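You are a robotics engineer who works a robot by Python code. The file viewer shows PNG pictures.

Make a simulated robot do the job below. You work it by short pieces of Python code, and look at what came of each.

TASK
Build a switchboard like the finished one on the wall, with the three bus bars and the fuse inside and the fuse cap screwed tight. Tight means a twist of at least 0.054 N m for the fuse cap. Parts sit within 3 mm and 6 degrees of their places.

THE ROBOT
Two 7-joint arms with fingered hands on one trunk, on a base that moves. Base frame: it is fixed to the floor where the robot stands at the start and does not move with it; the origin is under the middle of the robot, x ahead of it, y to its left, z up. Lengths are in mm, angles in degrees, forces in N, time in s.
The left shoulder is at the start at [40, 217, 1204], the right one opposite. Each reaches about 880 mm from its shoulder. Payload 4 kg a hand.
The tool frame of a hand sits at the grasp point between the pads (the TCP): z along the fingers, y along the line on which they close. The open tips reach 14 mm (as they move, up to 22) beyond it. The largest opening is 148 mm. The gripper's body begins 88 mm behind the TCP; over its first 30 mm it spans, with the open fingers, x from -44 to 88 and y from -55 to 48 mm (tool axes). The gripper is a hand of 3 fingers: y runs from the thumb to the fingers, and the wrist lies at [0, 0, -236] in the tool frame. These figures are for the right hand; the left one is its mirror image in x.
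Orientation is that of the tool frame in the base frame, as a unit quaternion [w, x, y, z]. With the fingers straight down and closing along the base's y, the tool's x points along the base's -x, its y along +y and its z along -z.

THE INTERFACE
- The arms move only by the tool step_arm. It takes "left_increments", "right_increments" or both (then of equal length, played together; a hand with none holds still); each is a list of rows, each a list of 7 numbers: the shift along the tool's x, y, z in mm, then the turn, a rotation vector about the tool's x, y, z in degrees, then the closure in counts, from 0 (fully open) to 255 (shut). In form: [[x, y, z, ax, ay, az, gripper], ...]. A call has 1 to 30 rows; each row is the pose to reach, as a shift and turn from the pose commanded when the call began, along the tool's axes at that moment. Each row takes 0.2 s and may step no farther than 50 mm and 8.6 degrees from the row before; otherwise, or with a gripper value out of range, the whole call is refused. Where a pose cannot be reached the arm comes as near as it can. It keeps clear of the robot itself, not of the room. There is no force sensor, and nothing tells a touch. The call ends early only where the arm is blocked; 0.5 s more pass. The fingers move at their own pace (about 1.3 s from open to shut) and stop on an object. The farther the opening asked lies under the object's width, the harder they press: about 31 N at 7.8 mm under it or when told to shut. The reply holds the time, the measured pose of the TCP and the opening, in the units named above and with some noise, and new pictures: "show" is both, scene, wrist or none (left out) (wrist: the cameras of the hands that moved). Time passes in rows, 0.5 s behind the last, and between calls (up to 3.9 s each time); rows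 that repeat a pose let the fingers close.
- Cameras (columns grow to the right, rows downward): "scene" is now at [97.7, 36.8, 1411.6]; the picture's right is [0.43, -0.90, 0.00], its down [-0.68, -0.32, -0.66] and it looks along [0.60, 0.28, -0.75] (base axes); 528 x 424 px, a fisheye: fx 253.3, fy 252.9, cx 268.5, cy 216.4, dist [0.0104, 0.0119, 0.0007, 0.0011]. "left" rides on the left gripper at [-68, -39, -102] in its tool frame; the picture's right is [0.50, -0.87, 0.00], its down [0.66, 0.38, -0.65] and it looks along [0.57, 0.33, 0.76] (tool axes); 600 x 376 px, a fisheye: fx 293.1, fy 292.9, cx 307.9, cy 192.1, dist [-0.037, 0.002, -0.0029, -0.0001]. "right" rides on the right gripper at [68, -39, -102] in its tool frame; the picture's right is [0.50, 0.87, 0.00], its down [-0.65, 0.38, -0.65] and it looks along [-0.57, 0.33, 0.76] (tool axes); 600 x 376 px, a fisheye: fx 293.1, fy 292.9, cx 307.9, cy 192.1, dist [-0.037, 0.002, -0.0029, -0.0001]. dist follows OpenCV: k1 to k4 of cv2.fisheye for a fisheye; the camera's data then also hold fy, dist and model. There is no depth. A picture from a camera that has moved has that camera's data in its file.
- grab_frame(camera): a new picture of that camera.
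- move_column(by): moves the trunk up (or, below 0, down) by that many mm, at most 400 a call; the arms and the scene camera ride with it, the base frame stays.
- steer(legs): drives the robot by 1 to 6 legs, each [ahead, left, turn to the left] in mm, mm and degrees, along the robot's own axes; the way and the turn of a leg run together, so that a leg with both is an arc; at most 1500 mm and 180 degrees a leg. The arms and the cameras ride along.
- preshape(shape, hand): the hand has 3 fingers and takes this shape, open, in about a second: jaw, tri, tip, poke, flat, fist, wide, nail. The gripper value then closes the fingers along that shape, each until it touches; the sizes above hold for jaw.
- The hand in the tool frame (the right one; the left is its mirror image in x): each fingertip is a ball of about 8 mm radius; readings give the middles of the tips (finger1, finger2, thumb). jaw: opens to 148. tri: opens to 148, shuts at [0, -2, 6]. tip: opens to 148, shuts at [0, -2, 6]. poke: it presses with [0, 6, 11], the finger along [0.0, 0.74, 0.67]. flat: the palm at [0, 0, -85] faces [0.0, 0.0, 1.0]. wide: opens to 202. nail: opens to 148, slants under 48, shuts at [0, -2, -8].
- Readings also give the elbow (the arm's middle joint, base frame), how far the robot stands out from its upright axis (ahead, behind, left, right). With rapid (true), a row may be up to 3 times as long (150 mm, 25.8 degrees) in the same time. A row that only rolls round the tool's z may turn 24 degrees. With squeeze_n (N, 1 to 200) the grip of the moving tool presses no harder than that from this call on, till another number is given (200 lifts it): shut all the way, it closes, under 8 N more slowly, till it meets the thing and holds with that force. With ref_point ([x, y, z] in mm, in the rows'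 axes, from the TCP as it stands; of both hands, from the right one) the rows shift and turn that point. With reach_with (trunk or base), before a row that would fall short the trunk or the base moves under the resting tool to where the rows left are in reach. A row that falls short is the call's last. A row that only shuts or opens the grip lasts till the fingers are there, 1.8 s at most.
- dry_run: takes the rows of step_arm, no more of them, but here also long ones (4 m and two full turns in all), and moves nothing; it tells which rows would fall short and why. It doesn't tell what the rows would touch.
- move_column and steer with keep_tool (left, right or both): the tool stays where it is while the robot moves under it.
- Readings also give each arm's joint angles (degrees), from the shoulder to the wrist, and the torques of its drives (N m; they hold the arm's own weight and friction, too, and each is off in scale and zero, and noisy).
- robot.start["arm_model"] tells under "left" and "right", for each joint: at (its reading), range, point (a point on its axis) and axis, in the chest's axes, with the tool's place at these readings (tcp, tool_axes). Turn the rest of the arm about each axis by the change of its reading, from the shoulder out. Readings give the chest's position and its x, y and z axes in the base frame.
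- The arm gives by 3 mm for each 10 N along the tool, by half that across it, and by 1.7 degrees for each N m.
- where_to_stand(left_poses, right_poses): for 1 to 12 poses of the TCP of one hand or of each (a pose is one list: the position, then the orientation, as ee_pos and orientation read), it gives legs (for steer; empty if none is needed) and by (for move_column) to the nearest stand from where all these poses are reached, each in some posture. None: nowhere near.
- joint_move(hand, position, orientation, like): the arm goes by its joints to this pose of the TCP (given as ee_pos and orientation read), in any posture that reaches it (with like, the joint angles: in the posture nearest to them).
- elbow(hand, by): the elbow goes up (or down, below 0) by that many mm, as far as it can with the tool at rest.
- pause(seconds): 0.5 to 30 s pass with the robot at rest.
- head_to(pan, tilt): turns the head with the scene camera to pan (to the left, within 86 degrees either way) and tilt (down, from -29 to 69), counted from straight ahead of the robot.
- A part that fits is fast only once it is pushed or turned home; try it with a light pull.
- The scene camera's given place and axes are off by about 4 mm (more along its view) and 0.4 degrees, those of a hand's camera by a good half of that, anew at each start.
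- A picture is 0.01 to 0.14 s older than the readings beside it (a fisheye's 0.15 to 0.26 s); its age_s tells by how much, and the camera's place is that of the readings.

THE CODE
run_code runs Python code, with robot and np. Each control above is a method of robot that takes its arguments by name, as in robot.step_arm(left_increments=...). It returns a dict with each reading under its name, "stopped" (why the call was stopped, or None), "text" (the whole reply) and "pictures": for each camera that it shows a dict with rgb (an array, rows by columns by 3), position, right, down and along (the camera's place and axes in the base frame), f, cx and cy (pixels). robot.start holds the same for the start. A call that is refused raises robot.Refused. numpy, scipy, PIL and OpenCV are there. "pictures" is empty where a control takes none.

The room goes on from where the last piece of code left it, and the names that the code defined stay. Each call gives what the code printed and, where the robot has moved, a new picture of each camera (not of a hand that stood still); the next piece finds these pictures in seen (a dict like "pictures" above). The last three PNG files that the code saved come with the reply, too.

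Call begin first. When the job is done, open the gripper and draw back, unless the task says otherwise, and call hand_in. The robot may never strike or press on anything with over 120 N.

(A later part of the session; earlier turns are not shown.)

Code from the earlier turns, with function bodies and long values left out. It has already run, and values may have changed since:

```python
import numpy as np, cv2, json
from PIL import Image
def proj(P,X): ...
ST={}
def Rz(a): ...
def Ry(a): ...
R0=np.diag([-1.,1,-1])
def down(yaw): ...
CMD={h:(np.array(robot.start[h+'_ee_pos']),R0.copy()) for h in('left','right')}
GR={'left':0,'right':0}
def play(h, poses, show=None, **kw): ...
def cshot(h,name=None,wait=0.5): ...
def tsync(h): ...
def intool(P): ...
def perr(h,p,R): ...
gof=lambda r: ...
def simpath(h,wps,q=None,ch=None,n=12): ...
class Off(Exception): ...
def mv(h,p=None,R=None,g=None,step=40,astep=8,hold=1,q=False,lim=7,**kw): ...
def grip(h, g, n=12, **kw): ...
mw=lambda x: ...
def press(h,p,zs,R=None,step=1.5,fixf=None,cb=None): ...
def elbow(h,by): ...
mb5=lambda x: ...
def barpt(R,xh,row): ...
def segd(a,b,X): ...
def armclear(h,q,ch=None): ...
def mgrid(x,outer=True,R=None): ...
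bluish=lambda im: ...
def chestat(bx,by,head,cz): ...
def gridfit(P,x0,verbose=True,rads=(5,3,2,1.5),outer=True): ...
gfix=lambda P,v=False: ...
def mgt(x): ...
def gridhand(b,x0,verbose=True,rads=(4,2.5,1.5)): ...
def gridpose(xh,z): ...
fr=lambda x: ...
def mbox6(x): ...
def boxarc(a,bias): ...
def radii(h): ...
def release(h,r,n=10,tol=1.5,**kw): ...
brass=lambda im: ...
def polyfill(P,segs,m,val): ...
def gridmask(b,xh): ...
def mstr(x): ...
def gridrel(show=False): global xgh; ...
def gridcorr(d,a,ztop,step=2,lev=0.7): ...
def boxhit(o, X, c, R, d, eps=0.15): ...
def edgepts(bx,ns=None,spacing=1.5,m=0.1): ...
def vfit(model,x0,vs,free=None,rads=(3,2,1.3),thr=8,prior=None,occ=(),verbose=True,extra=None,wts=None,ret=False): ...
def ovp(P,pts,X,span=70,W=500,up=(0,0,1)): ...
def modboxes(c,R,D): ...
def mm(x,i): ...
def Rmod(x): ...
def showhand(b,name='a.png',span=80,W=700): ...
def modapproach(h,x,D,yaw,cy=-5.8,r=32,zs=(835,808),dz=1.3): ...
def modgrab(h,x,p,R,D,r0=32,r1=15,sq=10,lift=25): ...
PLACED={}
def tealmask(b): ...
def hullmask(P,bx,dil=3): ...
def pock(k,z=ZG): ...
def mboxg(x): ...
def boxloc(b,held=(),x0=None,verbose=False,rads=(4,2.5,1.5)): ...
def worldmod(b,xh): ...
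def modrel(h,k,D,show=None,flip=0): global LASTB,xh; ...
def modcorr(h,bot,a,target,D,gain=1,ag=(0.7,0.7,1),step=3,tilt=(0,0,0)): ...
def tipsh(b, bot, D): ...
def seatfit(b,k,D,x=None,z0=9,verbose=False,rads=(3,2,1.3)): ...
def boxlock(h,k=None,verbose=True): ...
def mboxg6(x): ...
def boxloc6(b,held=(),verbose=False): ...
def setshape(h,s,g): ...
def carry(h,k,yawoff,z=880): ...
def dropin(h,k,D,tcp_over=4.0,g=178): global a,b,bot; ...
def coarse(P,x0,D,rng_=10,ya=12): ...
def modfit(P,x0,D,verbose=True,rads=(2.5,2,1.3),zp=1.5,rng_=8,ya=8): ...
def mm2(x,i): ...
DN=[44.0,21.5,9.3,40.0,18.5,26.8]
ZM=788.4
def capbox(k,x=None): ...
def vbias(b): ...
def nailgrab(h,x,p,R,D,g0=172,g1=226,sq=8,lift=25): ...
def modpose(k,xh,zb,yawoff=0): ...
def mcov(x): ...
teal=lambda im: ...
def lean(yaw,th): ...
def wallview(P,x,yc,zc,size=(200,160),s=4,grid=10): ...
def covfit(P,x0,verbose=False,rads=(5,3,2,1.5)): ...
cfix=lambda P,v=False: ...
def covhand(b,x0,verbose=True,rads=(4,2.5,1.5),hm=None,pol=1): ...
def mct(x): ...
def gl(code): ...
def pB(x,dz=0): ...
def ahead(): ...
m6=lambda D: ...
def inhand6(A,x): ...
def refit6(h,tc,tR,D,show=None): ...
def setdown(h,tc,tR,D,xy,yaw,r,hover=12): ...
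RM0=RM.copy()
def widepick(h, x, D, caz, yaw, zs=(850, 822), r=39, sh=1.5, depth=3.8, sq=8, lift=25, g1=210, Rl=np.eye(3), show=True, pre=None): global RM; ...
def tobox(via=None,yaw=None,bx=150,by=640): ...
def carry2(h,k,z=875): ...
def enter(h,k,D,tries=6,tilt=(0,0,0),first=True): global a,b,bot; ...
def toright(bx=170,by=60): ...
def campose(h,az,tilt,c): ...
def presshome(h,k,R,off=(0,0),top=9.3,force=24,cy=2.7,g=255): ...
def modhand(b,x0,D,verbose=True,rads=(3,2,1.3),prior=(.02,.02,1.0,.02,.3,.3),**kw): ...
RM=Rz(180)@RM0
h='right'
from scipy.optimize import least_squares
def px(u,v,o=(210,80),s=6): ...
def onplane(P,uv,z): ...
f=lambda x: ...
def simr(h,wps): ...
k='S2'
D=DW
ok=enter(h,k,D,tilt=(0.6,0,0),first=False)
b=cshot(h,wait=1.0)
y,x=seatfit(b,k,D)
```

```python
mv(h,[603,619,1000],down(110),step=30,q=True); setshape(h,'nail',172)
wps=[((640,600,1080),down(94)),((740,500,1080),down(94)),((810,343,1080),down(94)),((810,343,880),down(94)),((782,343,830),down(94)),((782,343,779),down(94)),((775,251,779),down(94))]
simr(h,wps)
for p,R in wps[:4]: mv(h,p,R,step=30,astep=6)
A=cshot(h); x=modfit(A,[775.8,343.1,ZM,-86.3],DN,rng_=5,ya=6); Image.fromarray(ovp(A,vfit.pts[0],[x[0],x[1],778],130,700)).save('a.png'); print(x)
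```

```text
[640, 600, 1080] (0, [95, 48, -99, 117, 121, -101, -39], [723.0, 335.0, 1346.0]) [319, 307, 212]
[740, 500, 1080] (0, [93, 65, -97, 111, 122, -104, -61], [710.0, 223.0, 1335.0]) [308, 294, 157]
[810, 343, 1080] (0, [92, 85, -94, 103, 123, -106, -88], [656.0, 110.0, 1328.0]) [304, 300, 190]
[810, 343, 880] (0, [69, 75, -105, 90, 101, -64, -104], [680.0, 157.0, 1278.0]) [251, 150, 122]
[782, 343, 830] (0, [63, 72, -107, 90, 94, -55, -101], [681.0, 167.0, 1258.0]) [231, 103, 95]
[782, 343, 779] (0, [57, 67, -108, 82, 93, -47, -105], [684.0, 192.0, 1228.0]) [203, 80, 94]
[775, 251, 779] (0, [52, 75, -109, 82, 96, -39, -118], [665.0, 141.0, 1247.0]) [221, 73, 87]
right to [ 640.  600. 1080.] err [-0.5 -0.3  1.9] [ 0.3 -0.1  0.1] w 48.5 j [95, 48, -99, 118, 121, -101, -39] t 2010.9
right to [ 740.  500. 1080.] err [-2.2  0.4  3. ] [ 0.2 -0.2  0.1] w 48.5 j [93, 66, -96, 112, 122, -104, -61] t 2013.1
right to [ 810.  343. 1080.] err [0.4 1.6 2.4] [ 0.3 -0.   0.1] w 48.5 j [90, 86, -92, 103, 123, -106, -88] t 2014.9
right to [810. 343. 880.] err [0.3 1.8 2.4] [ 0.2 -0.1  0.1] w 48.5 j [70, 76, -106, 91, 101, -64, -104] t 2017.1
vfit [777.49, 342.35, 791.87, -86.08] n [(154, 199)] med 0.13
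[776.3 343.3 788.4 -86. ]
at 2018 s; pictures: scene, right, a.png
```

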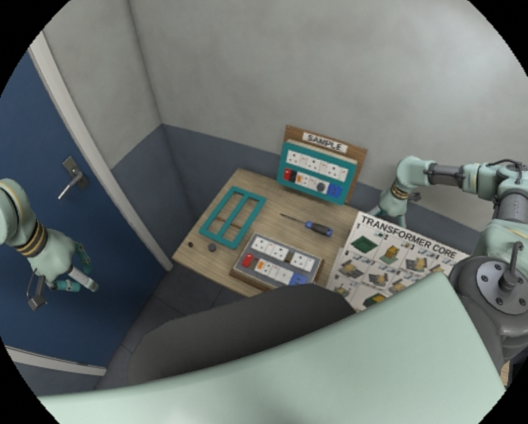

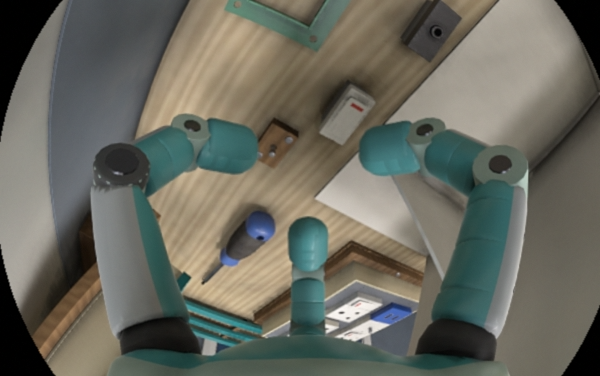

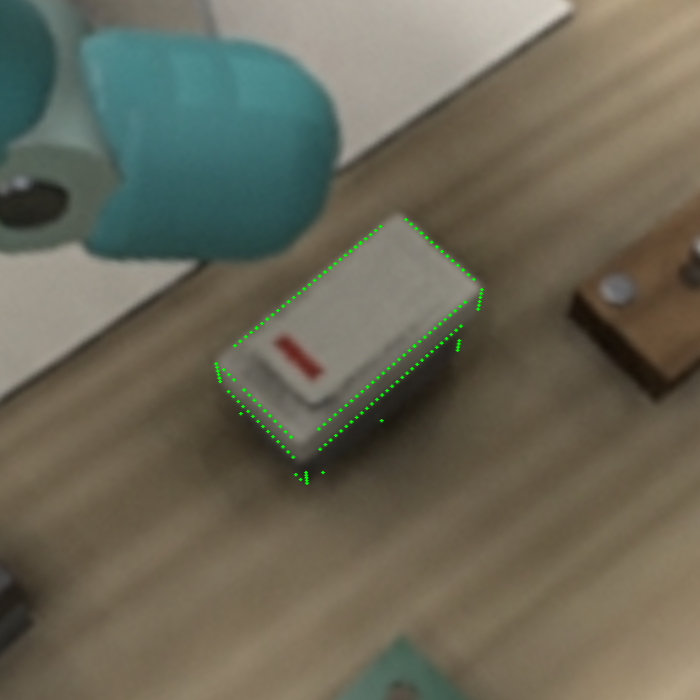

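```python
def modapproachL(h,x,D,yaw,Rl,cy=-5.8,r=32,zs=(830,800),dz=-9.5):
    global RM
    x=np.array(x,float); dy=yaw-x[3]
    for z in zs:
        R=Rl@down(x[3]+dy); p=np.array([x[0],x[1],z])-R@np.array([0,cy,0]); mv(h,p,R,g=gof(r),step=12,q=True)
        if z==zs[0]: grip(h,gof(r))
        A=cshot(h); y=modfit(A,[x[0],x[1],ZM,x[3]],D); e=A['tool'][0]-CMD[h][0]; print('  moved',(y-x).round(1),'err',e.round(1),'clear',armclear(h,ST[h+'_joint angles']))
        if np.hypot(*(y-x)[:2])>5: Image.fromarray(ovp(A,vfit.pts[0],[x[0],x[1],778],90,700)).save('a.png'); raise Off('module not where expected')
        x=y; CMD[h]=(A['tool'][0].copy(),CMD[h][1])
    Image.fromarray(ovp(A,vfit.pts[0],[x[0],x[1],778],90,700)).save('b.png')
    R=Rl@down(x[3]+dy); p=np.array([x[0],x[1],x[2]+dz])-R@np.array([0,cy,0]); RM=R.T@Rz(x[3]); return x,p,R
print(RM0)
x,p,R=modapproachL(h,x,DN,x[3]+180,Ry(2.5)); print(x,p,RM.round(2))
S=robot.grab_frame(camera='scene')['pictures']['scene']; Image.fromarray(S['rgb'][120:280,340:528]).resize((940,800),Image.BICUBIC).save('a.png')
```

```text
[[ 1.  0.  0.]
 [ 0. -1.  0.]
 [ 0.  0. -1.]]
vfit [777.12, 341.61, 792.87, -85.96] n [(172, 197)] med 0.16
  moved [-0.9 -0.3  0.  -0.5] err [0.3 0.1 2.8] clear [236, 101, 90]
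vfit [776.13, 339.84, 791.5, -86.31] n [(118, 200)] med 0.07
  moved [-0.3 -2.   0.   0.8] err [-1.4  1.9 -2. ] clear [217, 86, 90]
[775.1 341.  788.4 -85.8] [769.3 340.5 779.2] [[ 1. -0. -0.]
 [ 0. -1.  0.]
 [-0. -0. -1.]]
at 2023 s; pictures: scene, right, b.png, a.png
```

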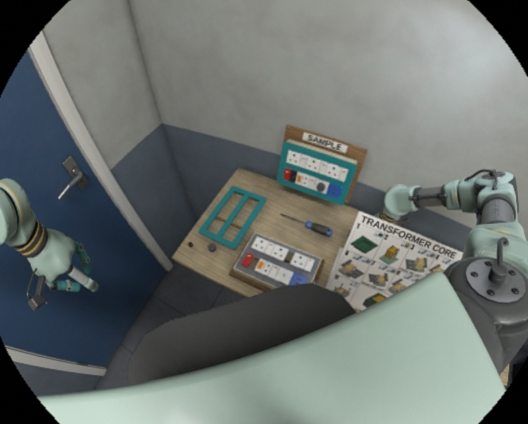

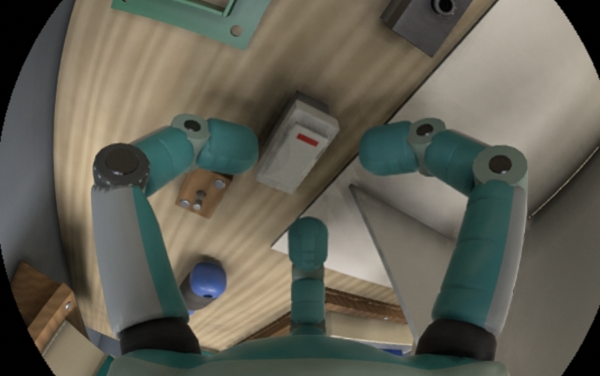

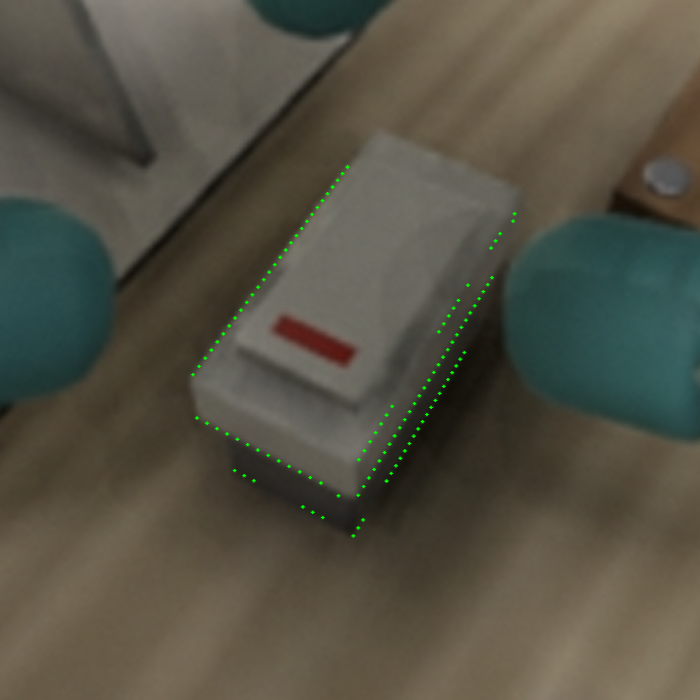

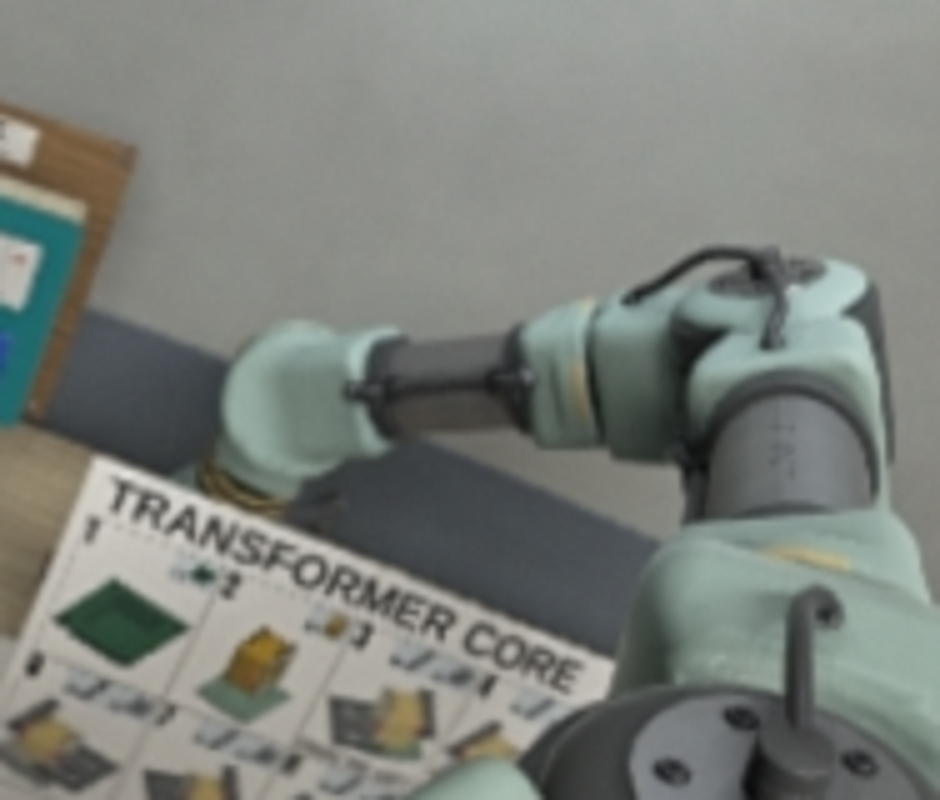

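```python
x=np.array([776.0,340.2,790.6,-86.1]); p=np.array([x[0],x[1],x[2]-9.5])-R@np.array([0,-5.8,0])
xh=nailgrab(h,x,p,R,DN); print(xh)
```

```text
vfit [1.31, -5.0, -9.73, 0.29, -0.07, 0.01] n [(126, 204)] med 0.08
  open, in tool [ 1.3 -5.  -9.7  0.3 -0.1  0. ] err [ 1.2 -0.3  0.1]
   [[18.0, 11.4, -8.8], [-16.6, 10.1, -8.8], [0.2, -23.3, -7.4]]
vfit [-1.83, -6.29, -8.88, 6.23, 1.52, 0.51] n [(50, 206)] med 0.13
   [[16.8, 10.7, -8.8], [-16.9, 9.8, -9.7], [0.2, -23.3, -7.4]]
[-1.8 -6.3 -8.9  6.2  1.5  0.5]
at 2032 s; pictures: scene, right, a.png
```

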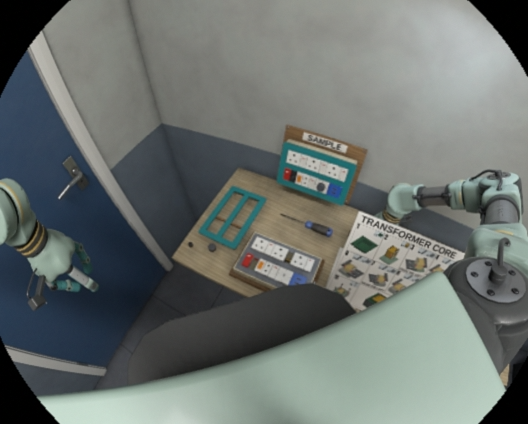

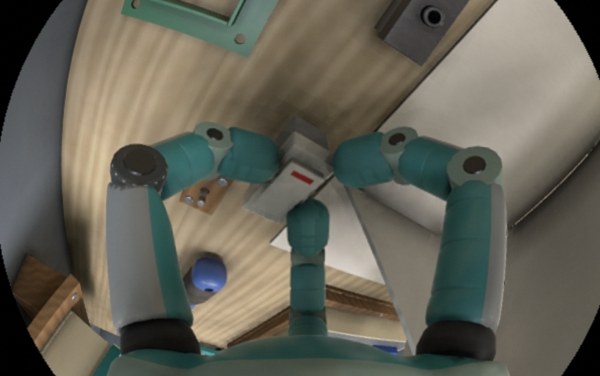

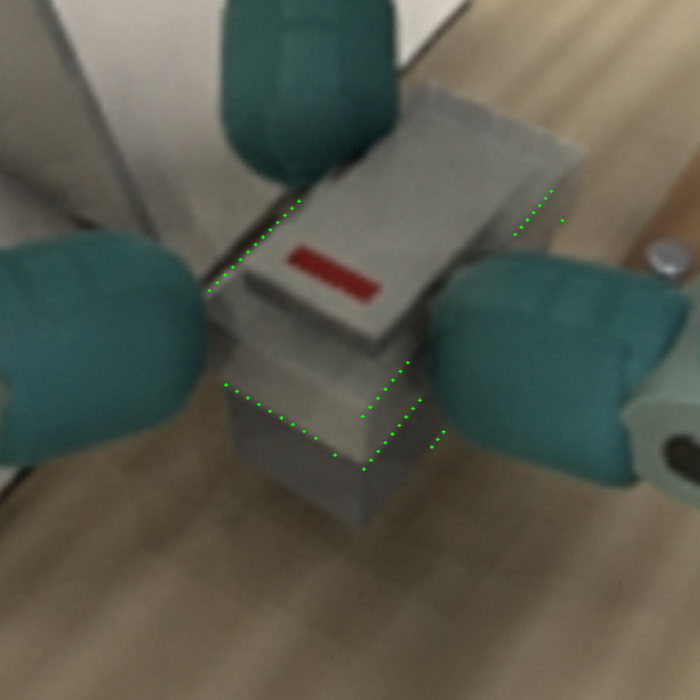

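```python
mv(h,[810,343,880],down(94),step=15,q=True)
c=pock('W2')
for p,R in [((810,343,1075),down(94)),((740,500,1075),down(110)),((640,600,1075),down(150)),((c[0],c[1]+10,980),down(178))]: mv(h,p,R,step=25,astep=6)
b=cshot(h); b['hm']=tealmask(b); xh=modhand(b,[-1,-6,-9.3,3,0.5,0.3],DN,rads=(5,3,2,1.3)); showhand(b)
```

```text
right to [ 810.  343. 1075.] err [ 0.  -1.4 -0.6] [ 0.1  0.1 -0.1] w 26.5 j [86, 86, -90, 103, 121, -104, -89] t 2036.2
right to [ 740.  500. 1075.] err [-0.7 -0.8 -1.7] [ 0.2  0.1 -0.3] w 26.5 j [89, 66, -94, 111, 120, -103, -77] t 2038.4
right to [ 640.  600. 1075.] err [-0.3 -0.   0.2] [-0.2  0.  -0.2] w 26.5 j [88, 49, -91, 118, 121, -107, -92] t 2041.3
right to [602.9 595.3 980. ] err [-0.4 -2.6  0.3] [ 0.  -0.4 -0. ] w 25.2 j [72, 46, -90, 120, 104, -103, -116] t 2042.8
vfit [-1.99, -5.76, -9.56, 2.06, -1.89, -0.03] n [(55, 204)] med 0.37
at 2043 s; pictures: scene, right, a.png
```

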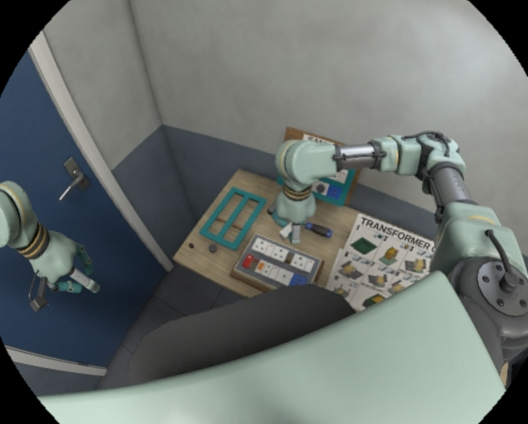

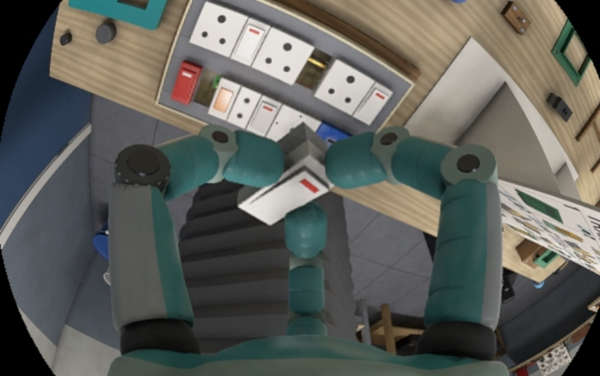

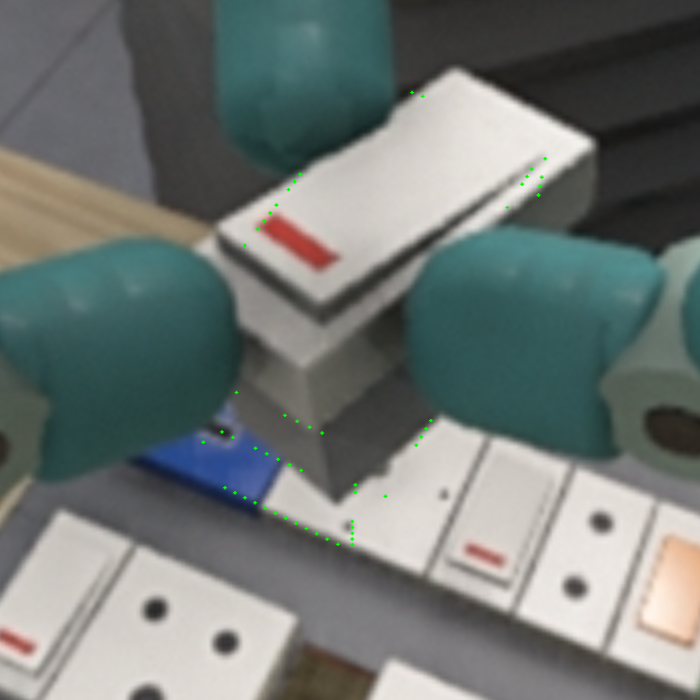

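```python
print(ST[h+'_fingertips'], GR[h])
Image.fromarray(b['rgb'][100:240,220:360]).resize((980,980),Image.BICUBIC).save('a.png')
```

```text
[[15.9, 7.9, -9.2], [-19.1, 9.6, -8.6], [0.0, -19.8, -9.2]] 226
at 2043 s; pictures: a.png
```

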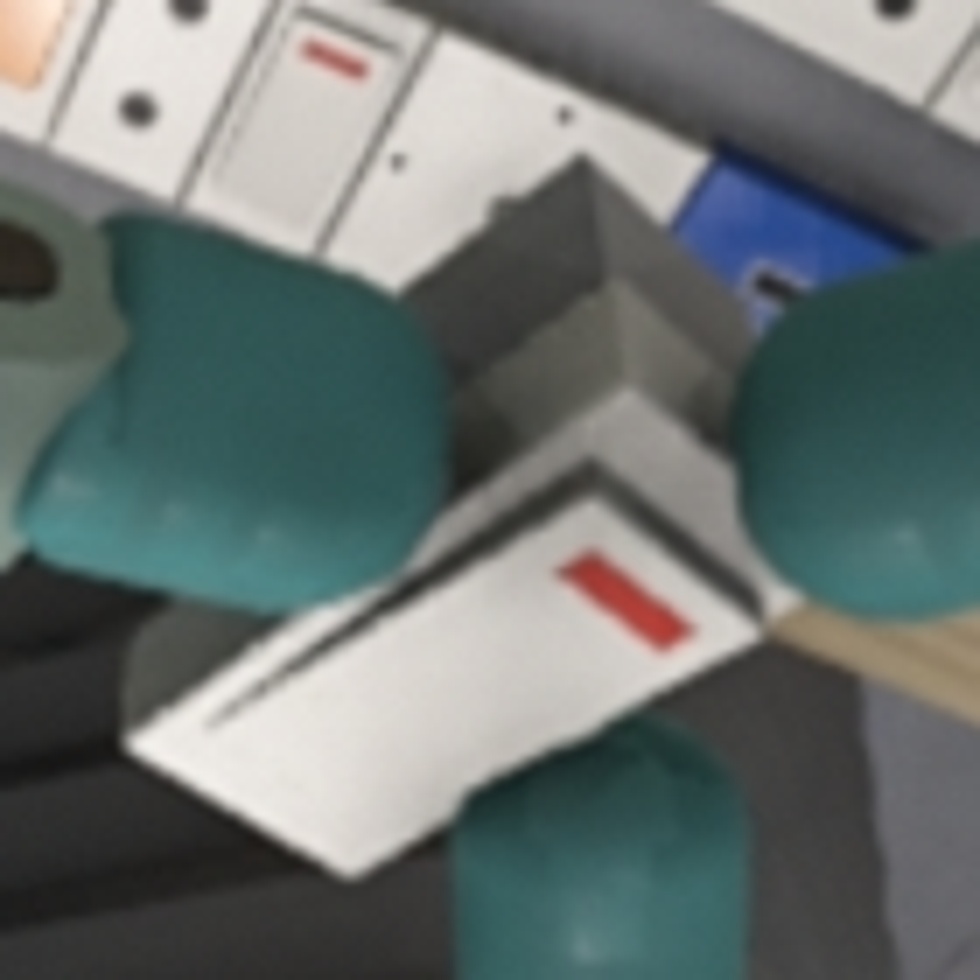

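```python
def pnp(b,M,uv,x0):
    Q=intool(b); f=lambda x:(proj(Q,x[:3]+np.array(M)@Rmod(x).T)-np.array(uv)).ravel()
    s=least_squares(f,x0); print('pnp',s.x.round(1),'res',np.abs(s.fun).max().round(2)); return s.x
M=[(22,10.75,0),(22,10.75,-9.3),(20,9.25,-26.8),(-22,10.75,0),(-22,-10.75,0)]
uv=[px(u,v,(220,100),7) for u,v in [(630,388),(620,278),(583,152),(124,745),(350,882)]]
x1=pnp(b,M,uv,[0,-6,-9,0,0,0])
x2=modhand(b,x1,DN); showhand(b)
for t in b['tips']: print((Rmod(x2).T@(t-x2[:3])).round(1))
```

```text
pnp [-9.2 -4.6 -7.9 19.4  5.8  2.5] res 0.64
vfit [-9.07, -4.76, -8.06, 19.26, 5.57, 2.33] n [(108, 210)] med 0.13
[27.8 -3.5  1.4]
[ -4.7 -16.6   3.1]
[ 3.6 17.2 -1.4]
at 2043 s; pictures: a.png
```

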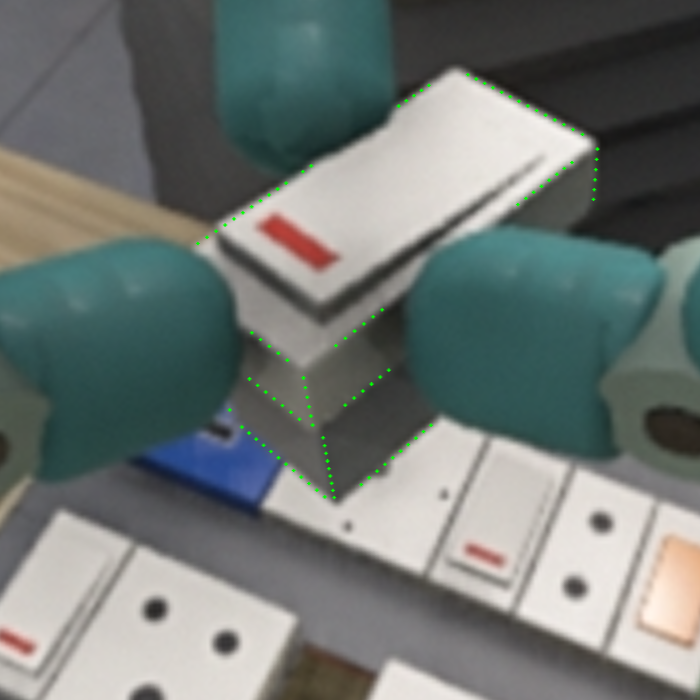

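```python
xh=x2; k='W2'; D=DN
p,R=modpose(k,xh,22,0); print(p,np.degrees(np.arctan2(*(R@R0.T)[[1,0],0])).round(1)); print(simpath(h,[(p,R)]))
mv(h,[p[0],p[1],875],R,step=15,astep=4); b=cshot(h); b['hm']=tealmask(b); xh=modhand(b,xh,D); print(b['tips'].tolist())
p,R=modpose(k,xh,22,0); CMD[h]=(b['tool'][0].copy(),CMD[h][1]); mv(h,p,R,step=10,q=True)
bot,a,b=modrel(h,k,D,'a.png')
```

```text
[612.9 582.6 847. ] -161.1
[(0, [57, 38, -91, 99, 94, -98, -149], [682.0, 362.0, 1170.0])]
right to [612.9 582.6 875. ] err [ 0.4  1.5 -0.2] [ 0.1 -0.1 -0.2] w 24.8 j [60, 40, -91, 104, 97, -101, -146] t 2045.4
vfit [-12.02, -4.99, -7.82, 18.89, 1.24, 4.12] n [(88, 208)] med 0.25
[[15.8, 9.8, -7.8], [-18.2, 10.6, -8.5], [0.5, -20.2, -9.1]]
fit [569.14, 609.54, 806.51, -0.32] n [55] of 236 med 0.08
vfit [-11.76, -4.92, -7.76, 18.07, 1.23, 4.83] n [(86, 208)] med 0.15
bottom [ 1.8 -3.7 21.6] top [ 1.3 -3.8 48.4] ang [ 0.3 -0.9  0.8] | frame [-0.9  1.5  0.4 -0. ] err [ 0.2 -2.4 -0.1] | xh [-11.8  -4.9  -7.8  18.1   1.2   4.8]
at 2048 s; pictures: scene, right, a.png
```

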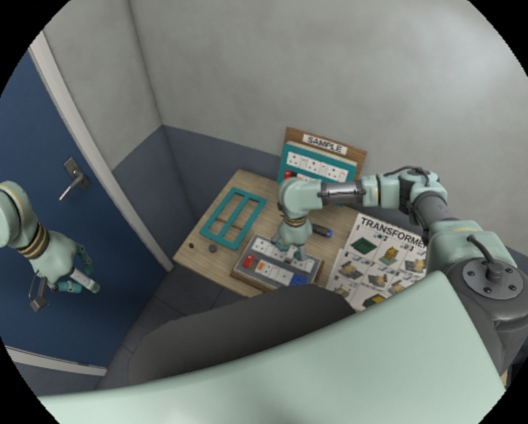

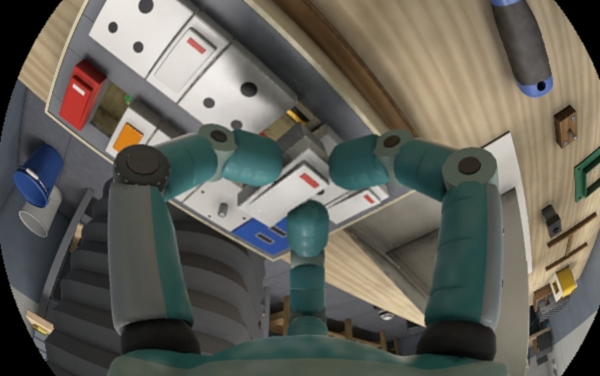

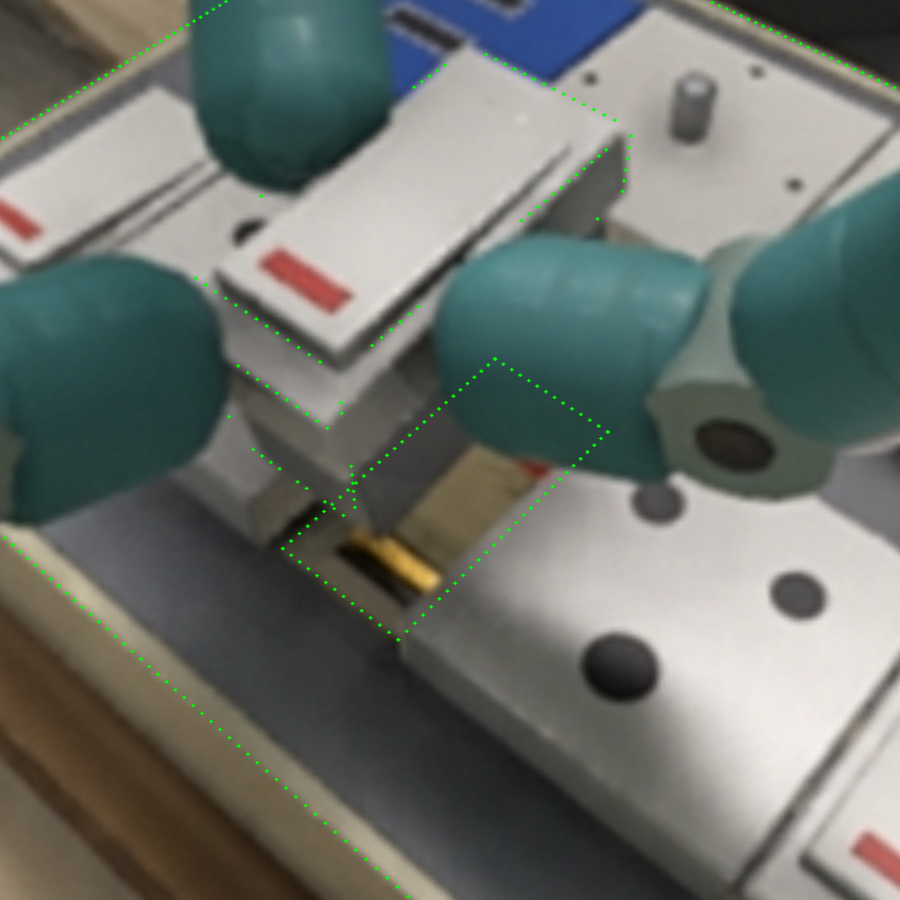

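```python
b=cshot(h,wait=1.5); print(b['tips'].tolist())
Image.fromarray(b['rgb'][100:240,220:360]).resize((980,980),Image.BICUBIC).save('a.png')
```

```text
[[16.3, 9.4, -9.2], [-18.2, 10.6, -8.5], [0.5, -20.2, -9.1]]
at 2049 s; pictures: scene, a.png
```

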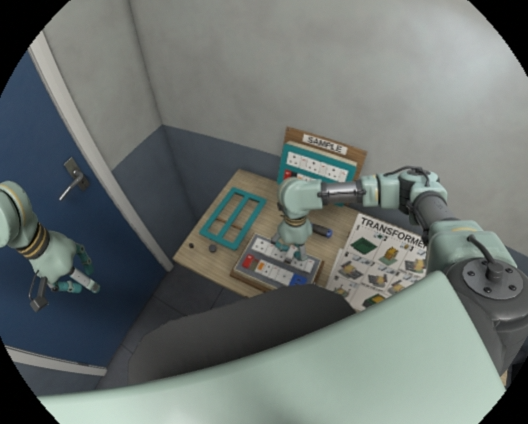

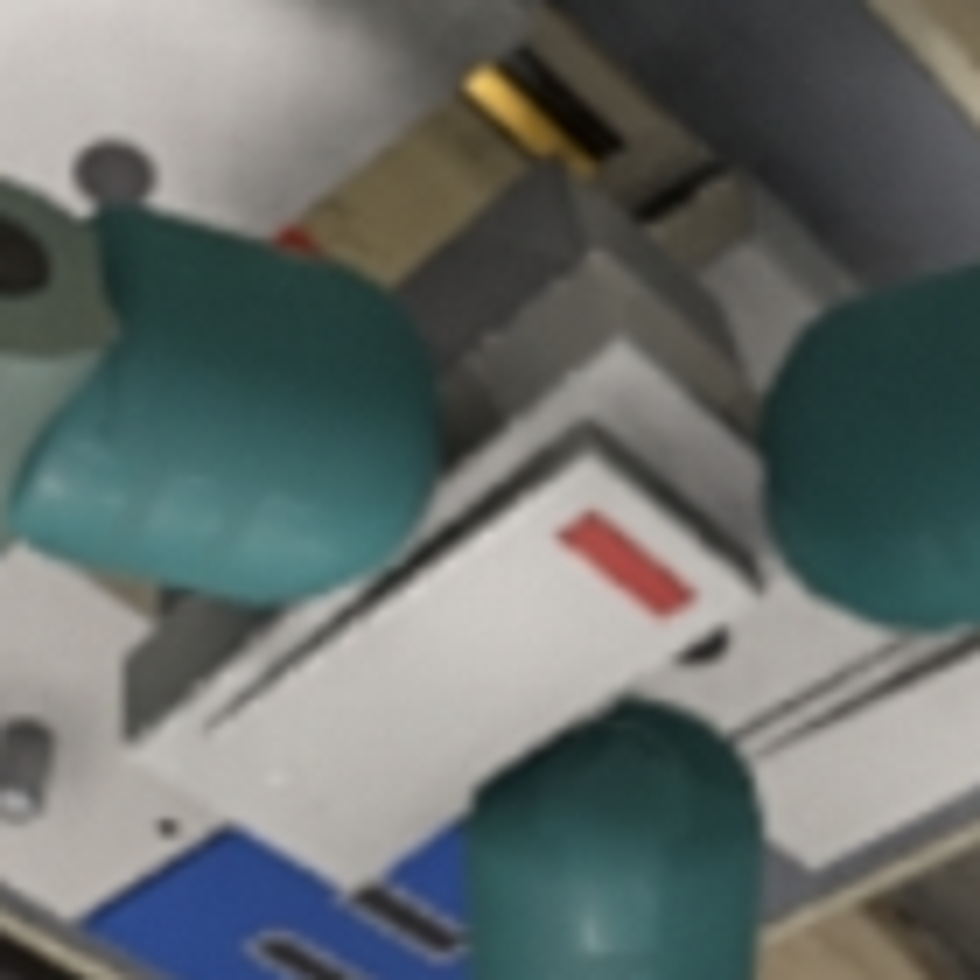

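```python
uv=[px(u,v,(220,100),7) for u,v in [(622,340),(597,252),(553,155),(130,748),(345,895)]]
x1=pnp(b,M,uv,xh); b['hm']=tealmask(b)
x2=modhand(b,x1,DN); showhand(b,span=70,W=900)
for t in b['tips']: print((Rmod(x2).T@(t-x2[:3])).round(1))
```

```text
pnp [-9.7 -4.6 -5.5 19.5  6.3 -4.5] res 1.19
vfit [-8.46, -5.11, -7.34, 18.37, 6.42, -3.74] n [(107, 206)] med 0.18
[27.7 -5.5  5.2]
[ -4.5 -17.7   3.1]
[ 3.7 17.2 -0.1]
at 2049 s; pictures: a.png
```

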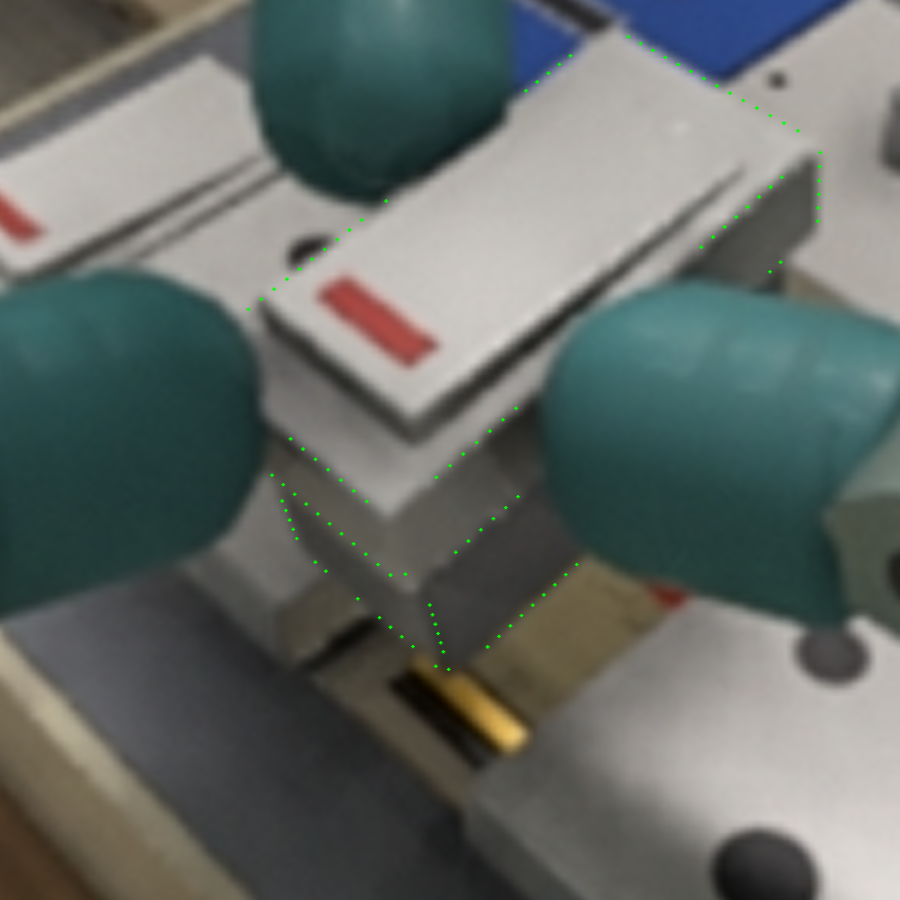

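```python
xh=x2; R=Rz(0)@Rmod(xh).T; print(np.degrees(np.arctan2(*(R@R0.T)[[1,0],0])).round(1), R[:,2])
p0,_=CMD[h]; mv(h,p0+[0,0,20],step=8,q=True)
p=np.array([716,680,ZM+14])-R@xh[:3]; print(simpath(h,[(p+[0,0,60],R),(p,R)]))
mv(h,[p[0],p[1],866],R,step=12,astep=3); mv(h,p+[0,0,15],R,step=8,q=True)
b=cshot(h); b['hm']=tealmask(b); x2=modhand(b,xh,DN,rads=(4,3,1.3)); showhand(b,span=90,W=800); print(b['tips'].tolist())
```

```text
-161.5 [ 0.1 -0.1 -1. ]
[(1, [62, 25, -85, 66, 93, -96, -170], [664.0, 446.0, 1179.0]), (32, [59, 20, -90, 53, 90, -85, -170], [642.0, 467.0, 1156.0])]
right to [726.3 676.9 866. ] err [ 0.1 -2.3 -0.3] [ 0.1 -0.1 -0.1] w 25.3 j [63, 28, -86, 70, 94, -98, -168] t 2053.1
Traceback (most recent call last):
  File "code240", line 4, in <module>
    mv(h,[p[0],p[1],866],R,step=12,astep=3); mv(h,p+[0,0,15],R,step=8,q=True)
                                             ~~^^^^^^^^^^^^^^^^^^^^^^^^^^^^^^
  File "code81", line 8, in mv
    if np.linalg.norm(e)>lim or np.linalg.norm(a)>1.8: raise Off('off course %s %s'%(e,a))
                                                       ^^^^^^^^^^^^^^^^^^^^^^^^^^^^^^^^^^^
Off: off course [ 1.1 -3.4 22.5] [ 0.1 -0.2 -0.2]
at 2055 s; pictures: scene, right
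```

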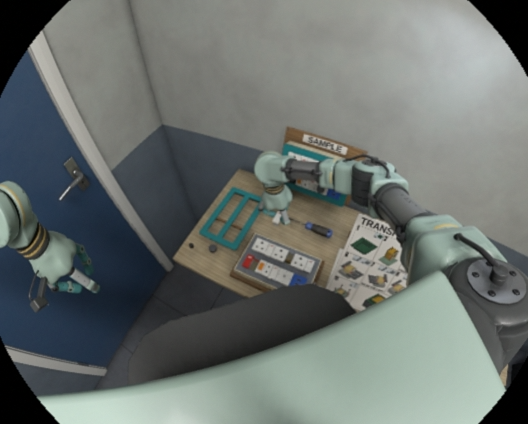

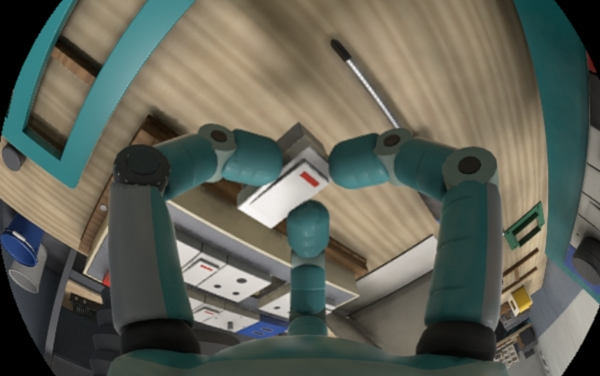

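```python
tsync(h); p0,R=CMD[h]; print(p0)
mv(h,[685,677,875],step=10)
R=Rz(-90)@Rmod(xh).T; p=np.array([714,676,ZM+14])-R@xh[:3]
o=simpath(h,[((685,677,875),R),(p+[0,0,60],R),(p-[0,0,20],R)]); print(o,[armclear(h,q[1]) for q in o]); assert max(q[0] for q in o)<2
mv(h,[685,677,875],R,astep=5); mv(h,[p[0],p[1],866],R,step=12,astep=3); mv(h,p+[0,0,12],R,step=8,q=True)
b=cshot(h); b['hm']=tealmask(b); x2=modhand(b,xh,DN,rads=(4,3,1.3)); showhand(b,span=90,W=800); print(b['tips'].tolist())
```

```text
[727.4 673.5 833.8]
right to [685. 677. 875.] err [-0.5  0.1  1.1] [-0.4 -0.3  0. ] w 25.0 j [64, 28, -88, 79, 96, -102, -157] t 2056.4
[(0, [65, 28, -89, 68, 109, -94, -84], [676.0, 438.0, 1198.0]), (0, [64, 28, -87, 62, 108, -92, -91], [673.0, 436.0, 1189.0]), (0, [57, 19, -85, 42, 102, -83, -106], [633.0, 469.0, 1145.0])] [[170, 155, 234], [166, 149, 235], [134, 118, 247]]
right to [685. 677. 875.] err [0.5 0.6 0.7] [-0.2 -0.3 -0.1] w 25.1 j [66, 29, -89, 70, 108, -94, -83] t 2060.9
right to [710.9 665.7 866. ] err [-0.7  1.4  0.7] [-0.2 -0.1  0.1] w 25.1 j [65, 29, -88, 66, 108, -94, -89] t 2061.9
vfit [-8.64, -5.58, -7.44, 21.02, 4.06, -4.09] n [(110, 205)] med 0.18
[[14.8, 9.0, -9.9], [-16.9, 9.8, -8.6], [0.1, -21.8, -8.1]]
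at 2065 s; pictures: scene, right, a.png
```

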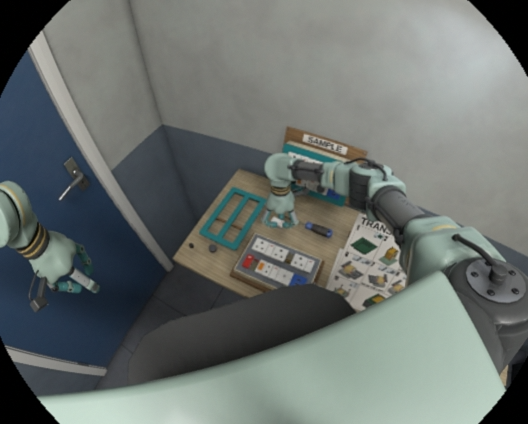

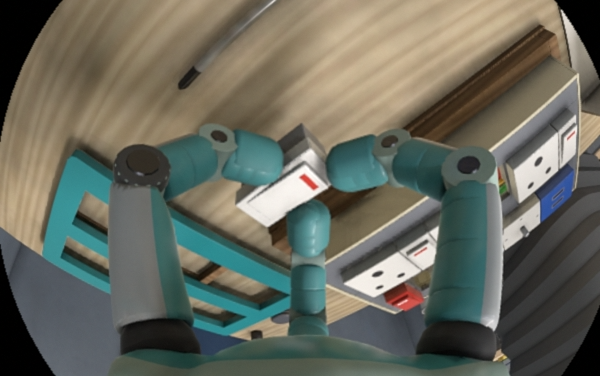

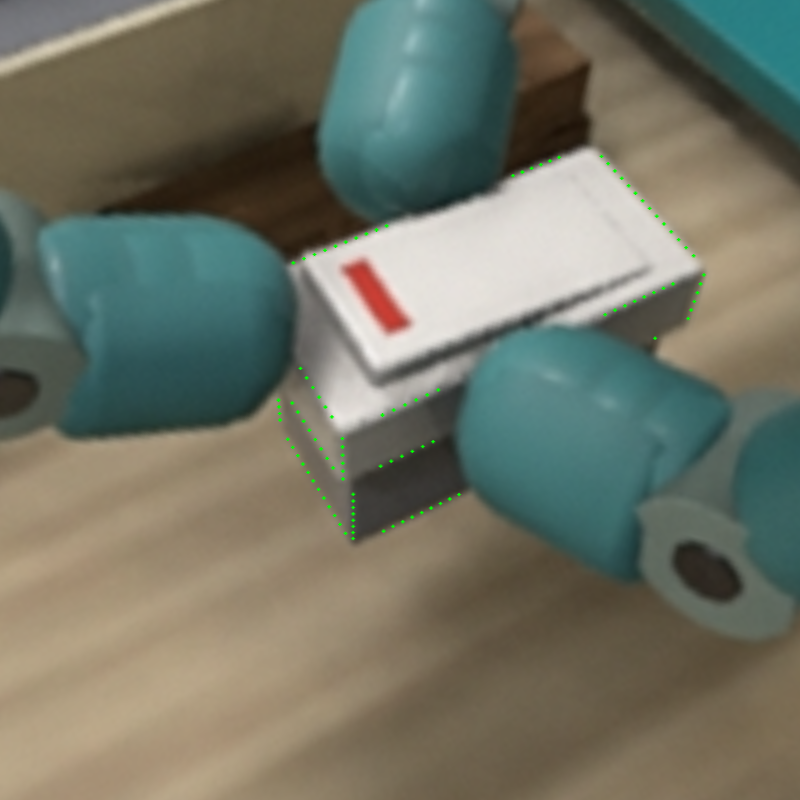

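```python
xh=x2; R=Rz(-90)@Rmod(xh).T; e=b['tool'][0]-CMD[h][0]; p=np.array([714,676,ZM-0.3])-R@xh[:3]-[0,0,0.6*e[2]]
mv(h,p+[0,0,5],R,step=5,q=True); mv(h,p,R,step=1.2,q=True); print(e,perr(h,p,R))
assert release(h,32,tol=2.5)
mv(h,p+[0,0,14],step=3,q=True); mv(h,p+[0,0,40],down(90),step=8,astep=4,q=True)
A=cshot(h); x=modfit(A,[714,676,ZM,-90],DN,rng_=5,ya=6); Image.fromarray(ovp(A,vfit.pts[0],[x[0],x[1],778],100,700)).save('a.png'); print(x)
```

```text
[ 1.5 -0.4  1.3] (array([-1.3,  1.1,  3.2]), array([-0.2, -0.2, -0.1]))
release [31.5 32.3 31.6] 0
vfit [714.69, 676.07, 790.45, -90.82] n [(176, 199)] med 0.15
[714.1 676.9 788.4 -90.6]
at 2073 s; pictures: scene, right, a.png
```

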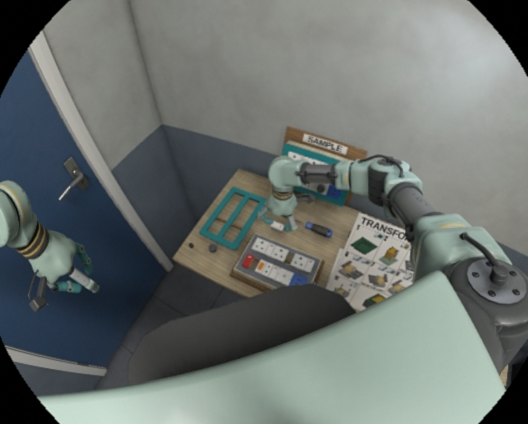

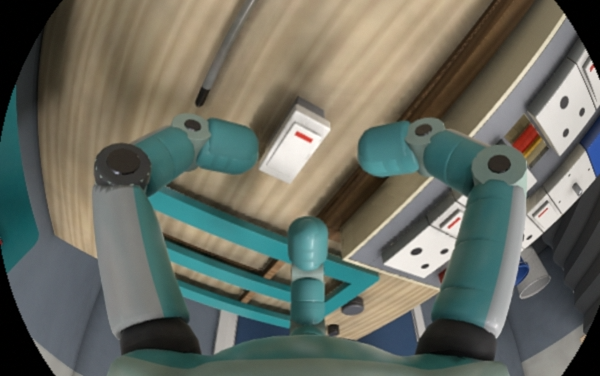

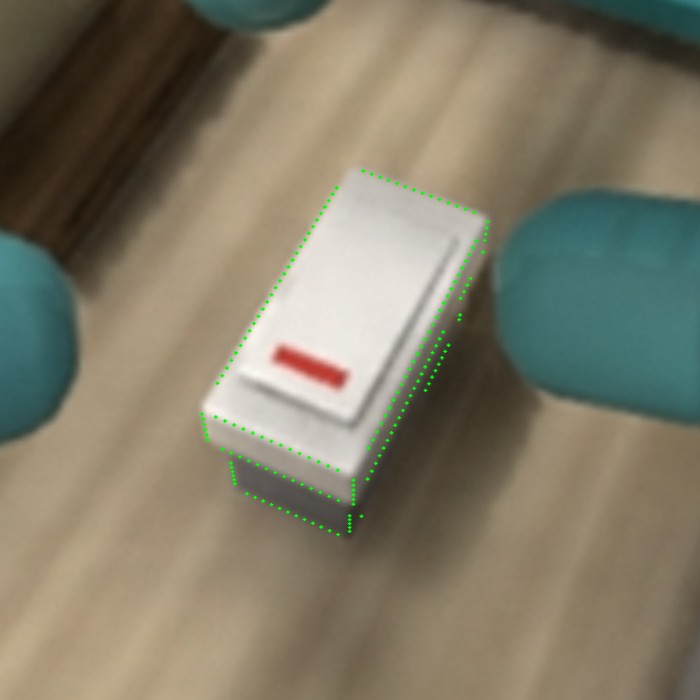

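```python
def nailgrab2(h,x,p,R,D,g0=172,g1=226,sq=8,lift=25,gm=190):
    mv(h,p+[0,0,8],R,step=6,q=True); mv(h,p,R,step=4,q=True); t=R.T@(x[:3]-p); xh=np.array([*t,0,0,0])
    for i in range(5):
        A=cshot(h); A['hm']=tealmask(A); xh=modhand(A,xh if i==0 else [*(xh[:3]-d),*xh[3:]],D,prior=(.02,.02,0.7,.02,3,3),verbose=False); e=A['tool'][0]-p; print('  open, in tool',xh.round(1),'err',e.round(1))
        d=(xh[:3]-t)*[1,1,0.7]; assert np.abs(d).max()<4
        if abs(d[0])<0.8 and abs(d[1])<1.2 and abs(d[2])<1: break
        d*=0.7; p=p+R@d; mv(h,p,R,q=True)
    gs=list(range(g0+7,g1,7))+[g1]*3
    play(h,[(p,R,g) for g in gs],squeeze_n=sq); print('  ',grip(h,g1).round(1).tolist())
    mv(h,p+[0,0,lift],step=6,q=True); b=cshot(h); b['hm']=tealmask(b); xh=modhand(b,[*t,*xh[3:]],D,rads=(5,3,2,1.3)); print('  ',ST[h+'_fingertips']); showhand(b); return xh
x,p,R=modapproachL(h,x,DN,x[3]+180,np.eye(3),zs=(802,)); x=np.array([714.6,676.2,790.0,x[3]]); p=np.array([x[0],x[1],x[2]-9.5])-R@np.array([0,-5.8,0])
xh=nailgrab2(h,x,p,R,DN)
```

```text
vfit [713.4, 674.9, 791.66, -90.91] n [(168, 199)] med 0.16
  moved [-1.9  0.5  0.  -0.8] err [-0.7 -1.4  2.3] clear [139, 113, 224]
  open, in tool [  1.3  -6.1 -10.1  -0.1  -0.   -1.6] err [ 0.8  1.2 -0.8]
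  open, in tool [ 0.4 -5.6 -9.7  0.1 -0.  -1.6] err [ 1.   1.4 -0.9]
   [[16.6, 11.2, -10.3], [-16.1, 10.7, -9.2], [-0.5, -23.0, -9.1]]
vfit [0.93, -6.43, -9.51, 0.39, 1.34, -2.41] n [(129, 201)] med 0.11
   [[16.5, 11.0, -9.4], [-16.1, 10.7, -9.2], [-0.5, -23.0, -9.1]]
at 2085 s; pictures: scene, right, b.png, a.png
```

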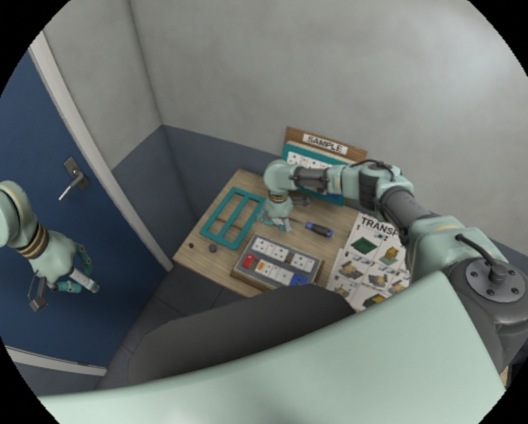

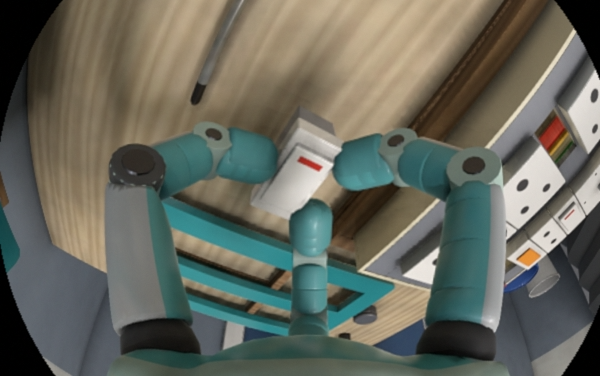

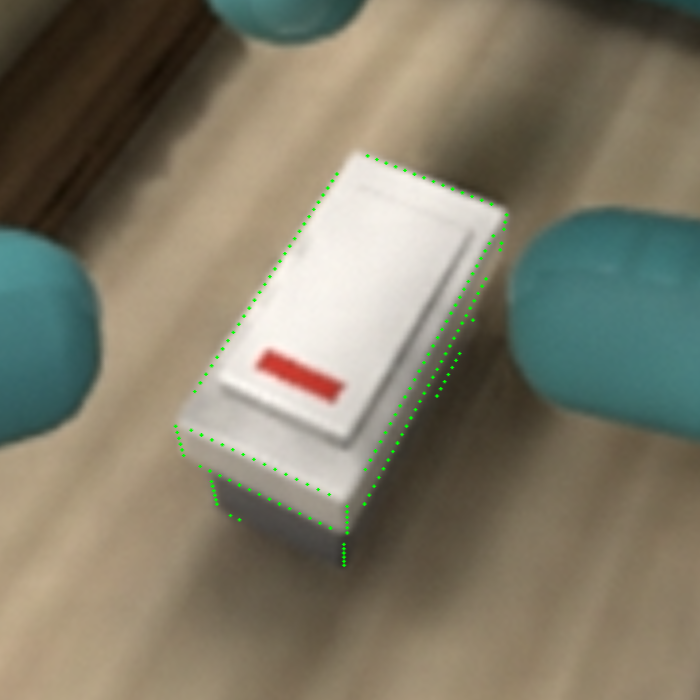

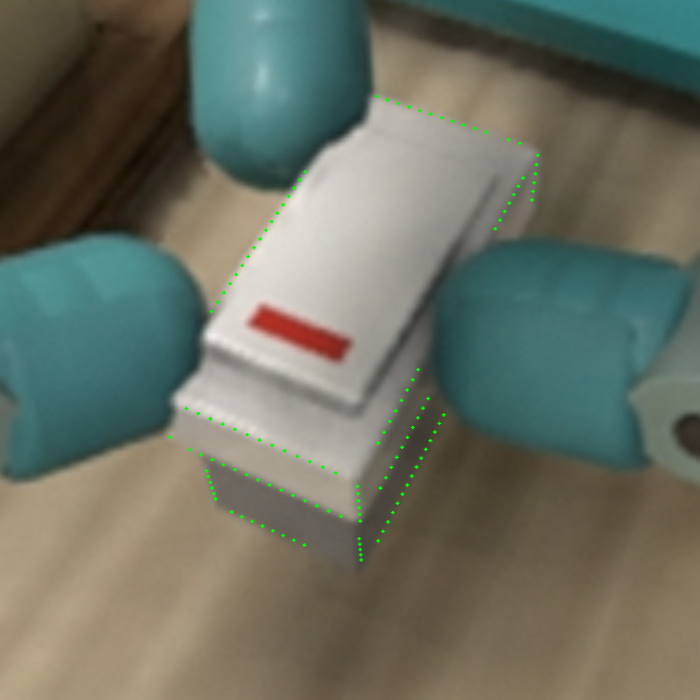

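```python
p0,R=CMD[h]; mv(h,[p0[0]-5,p0[1],872],step=15,q=True)
p,R=modpose(k,xh,22,0); o=simpath(h,[((620,610,872),R),(p,R),(p-[0,0,30],R)]); print(o); assert max(q[0] for q in o)<2
mv(h,[640,620,872],step=15,q=True); mv(h,[p[0],p[1],872],R,step=15,astep=6); b=cshot(h); CMD[h]=(b['tool'][0].copy(),R); mv(h,p,R,step=10,q=True)
bot,a,b=modrel(h,k,D,'a.png')
```

```text
[(0, [62, 39, -95, 103, 89, -91, -129], [692.0, 364.0, 1196.0]), (0, [58, 42, -96, 107, 82, -89, -127], [687.0, 341.0, 1180.0]), (0, [55, 40, -96, 102, 79, -85, -130], [678.0, 343.0, 1163.0])]
right to [602.4 578.7 872. ] err [-0.9  0.6 -0.8] [-0.2 -0.1 -0.1] w 27.3 j [63, 43, -98, 112, 86, -90, -123] t 2092.2
fit [570.56, 609.51, 806.98, -0.46] n [105] of 236 med 0.1
vfit [0.98, -6.52, -9.94, 0.74, 2.26, -1.14] n [(112, 202)] med 0.15
bottom [ 1.5 -0.4 21.7] top [ 0.9 -0.8 48.5] ang [ 0.8 -1.3 -0.5] | frame [ 0.6  1.5  0.9 -0.2] err [ 1.3  0.5 -0.1] | xh [ 1.  -6.5 -9.9  0.7  2.3 -1.1]
at 2094 s; pictures: scene, right, a.png
```

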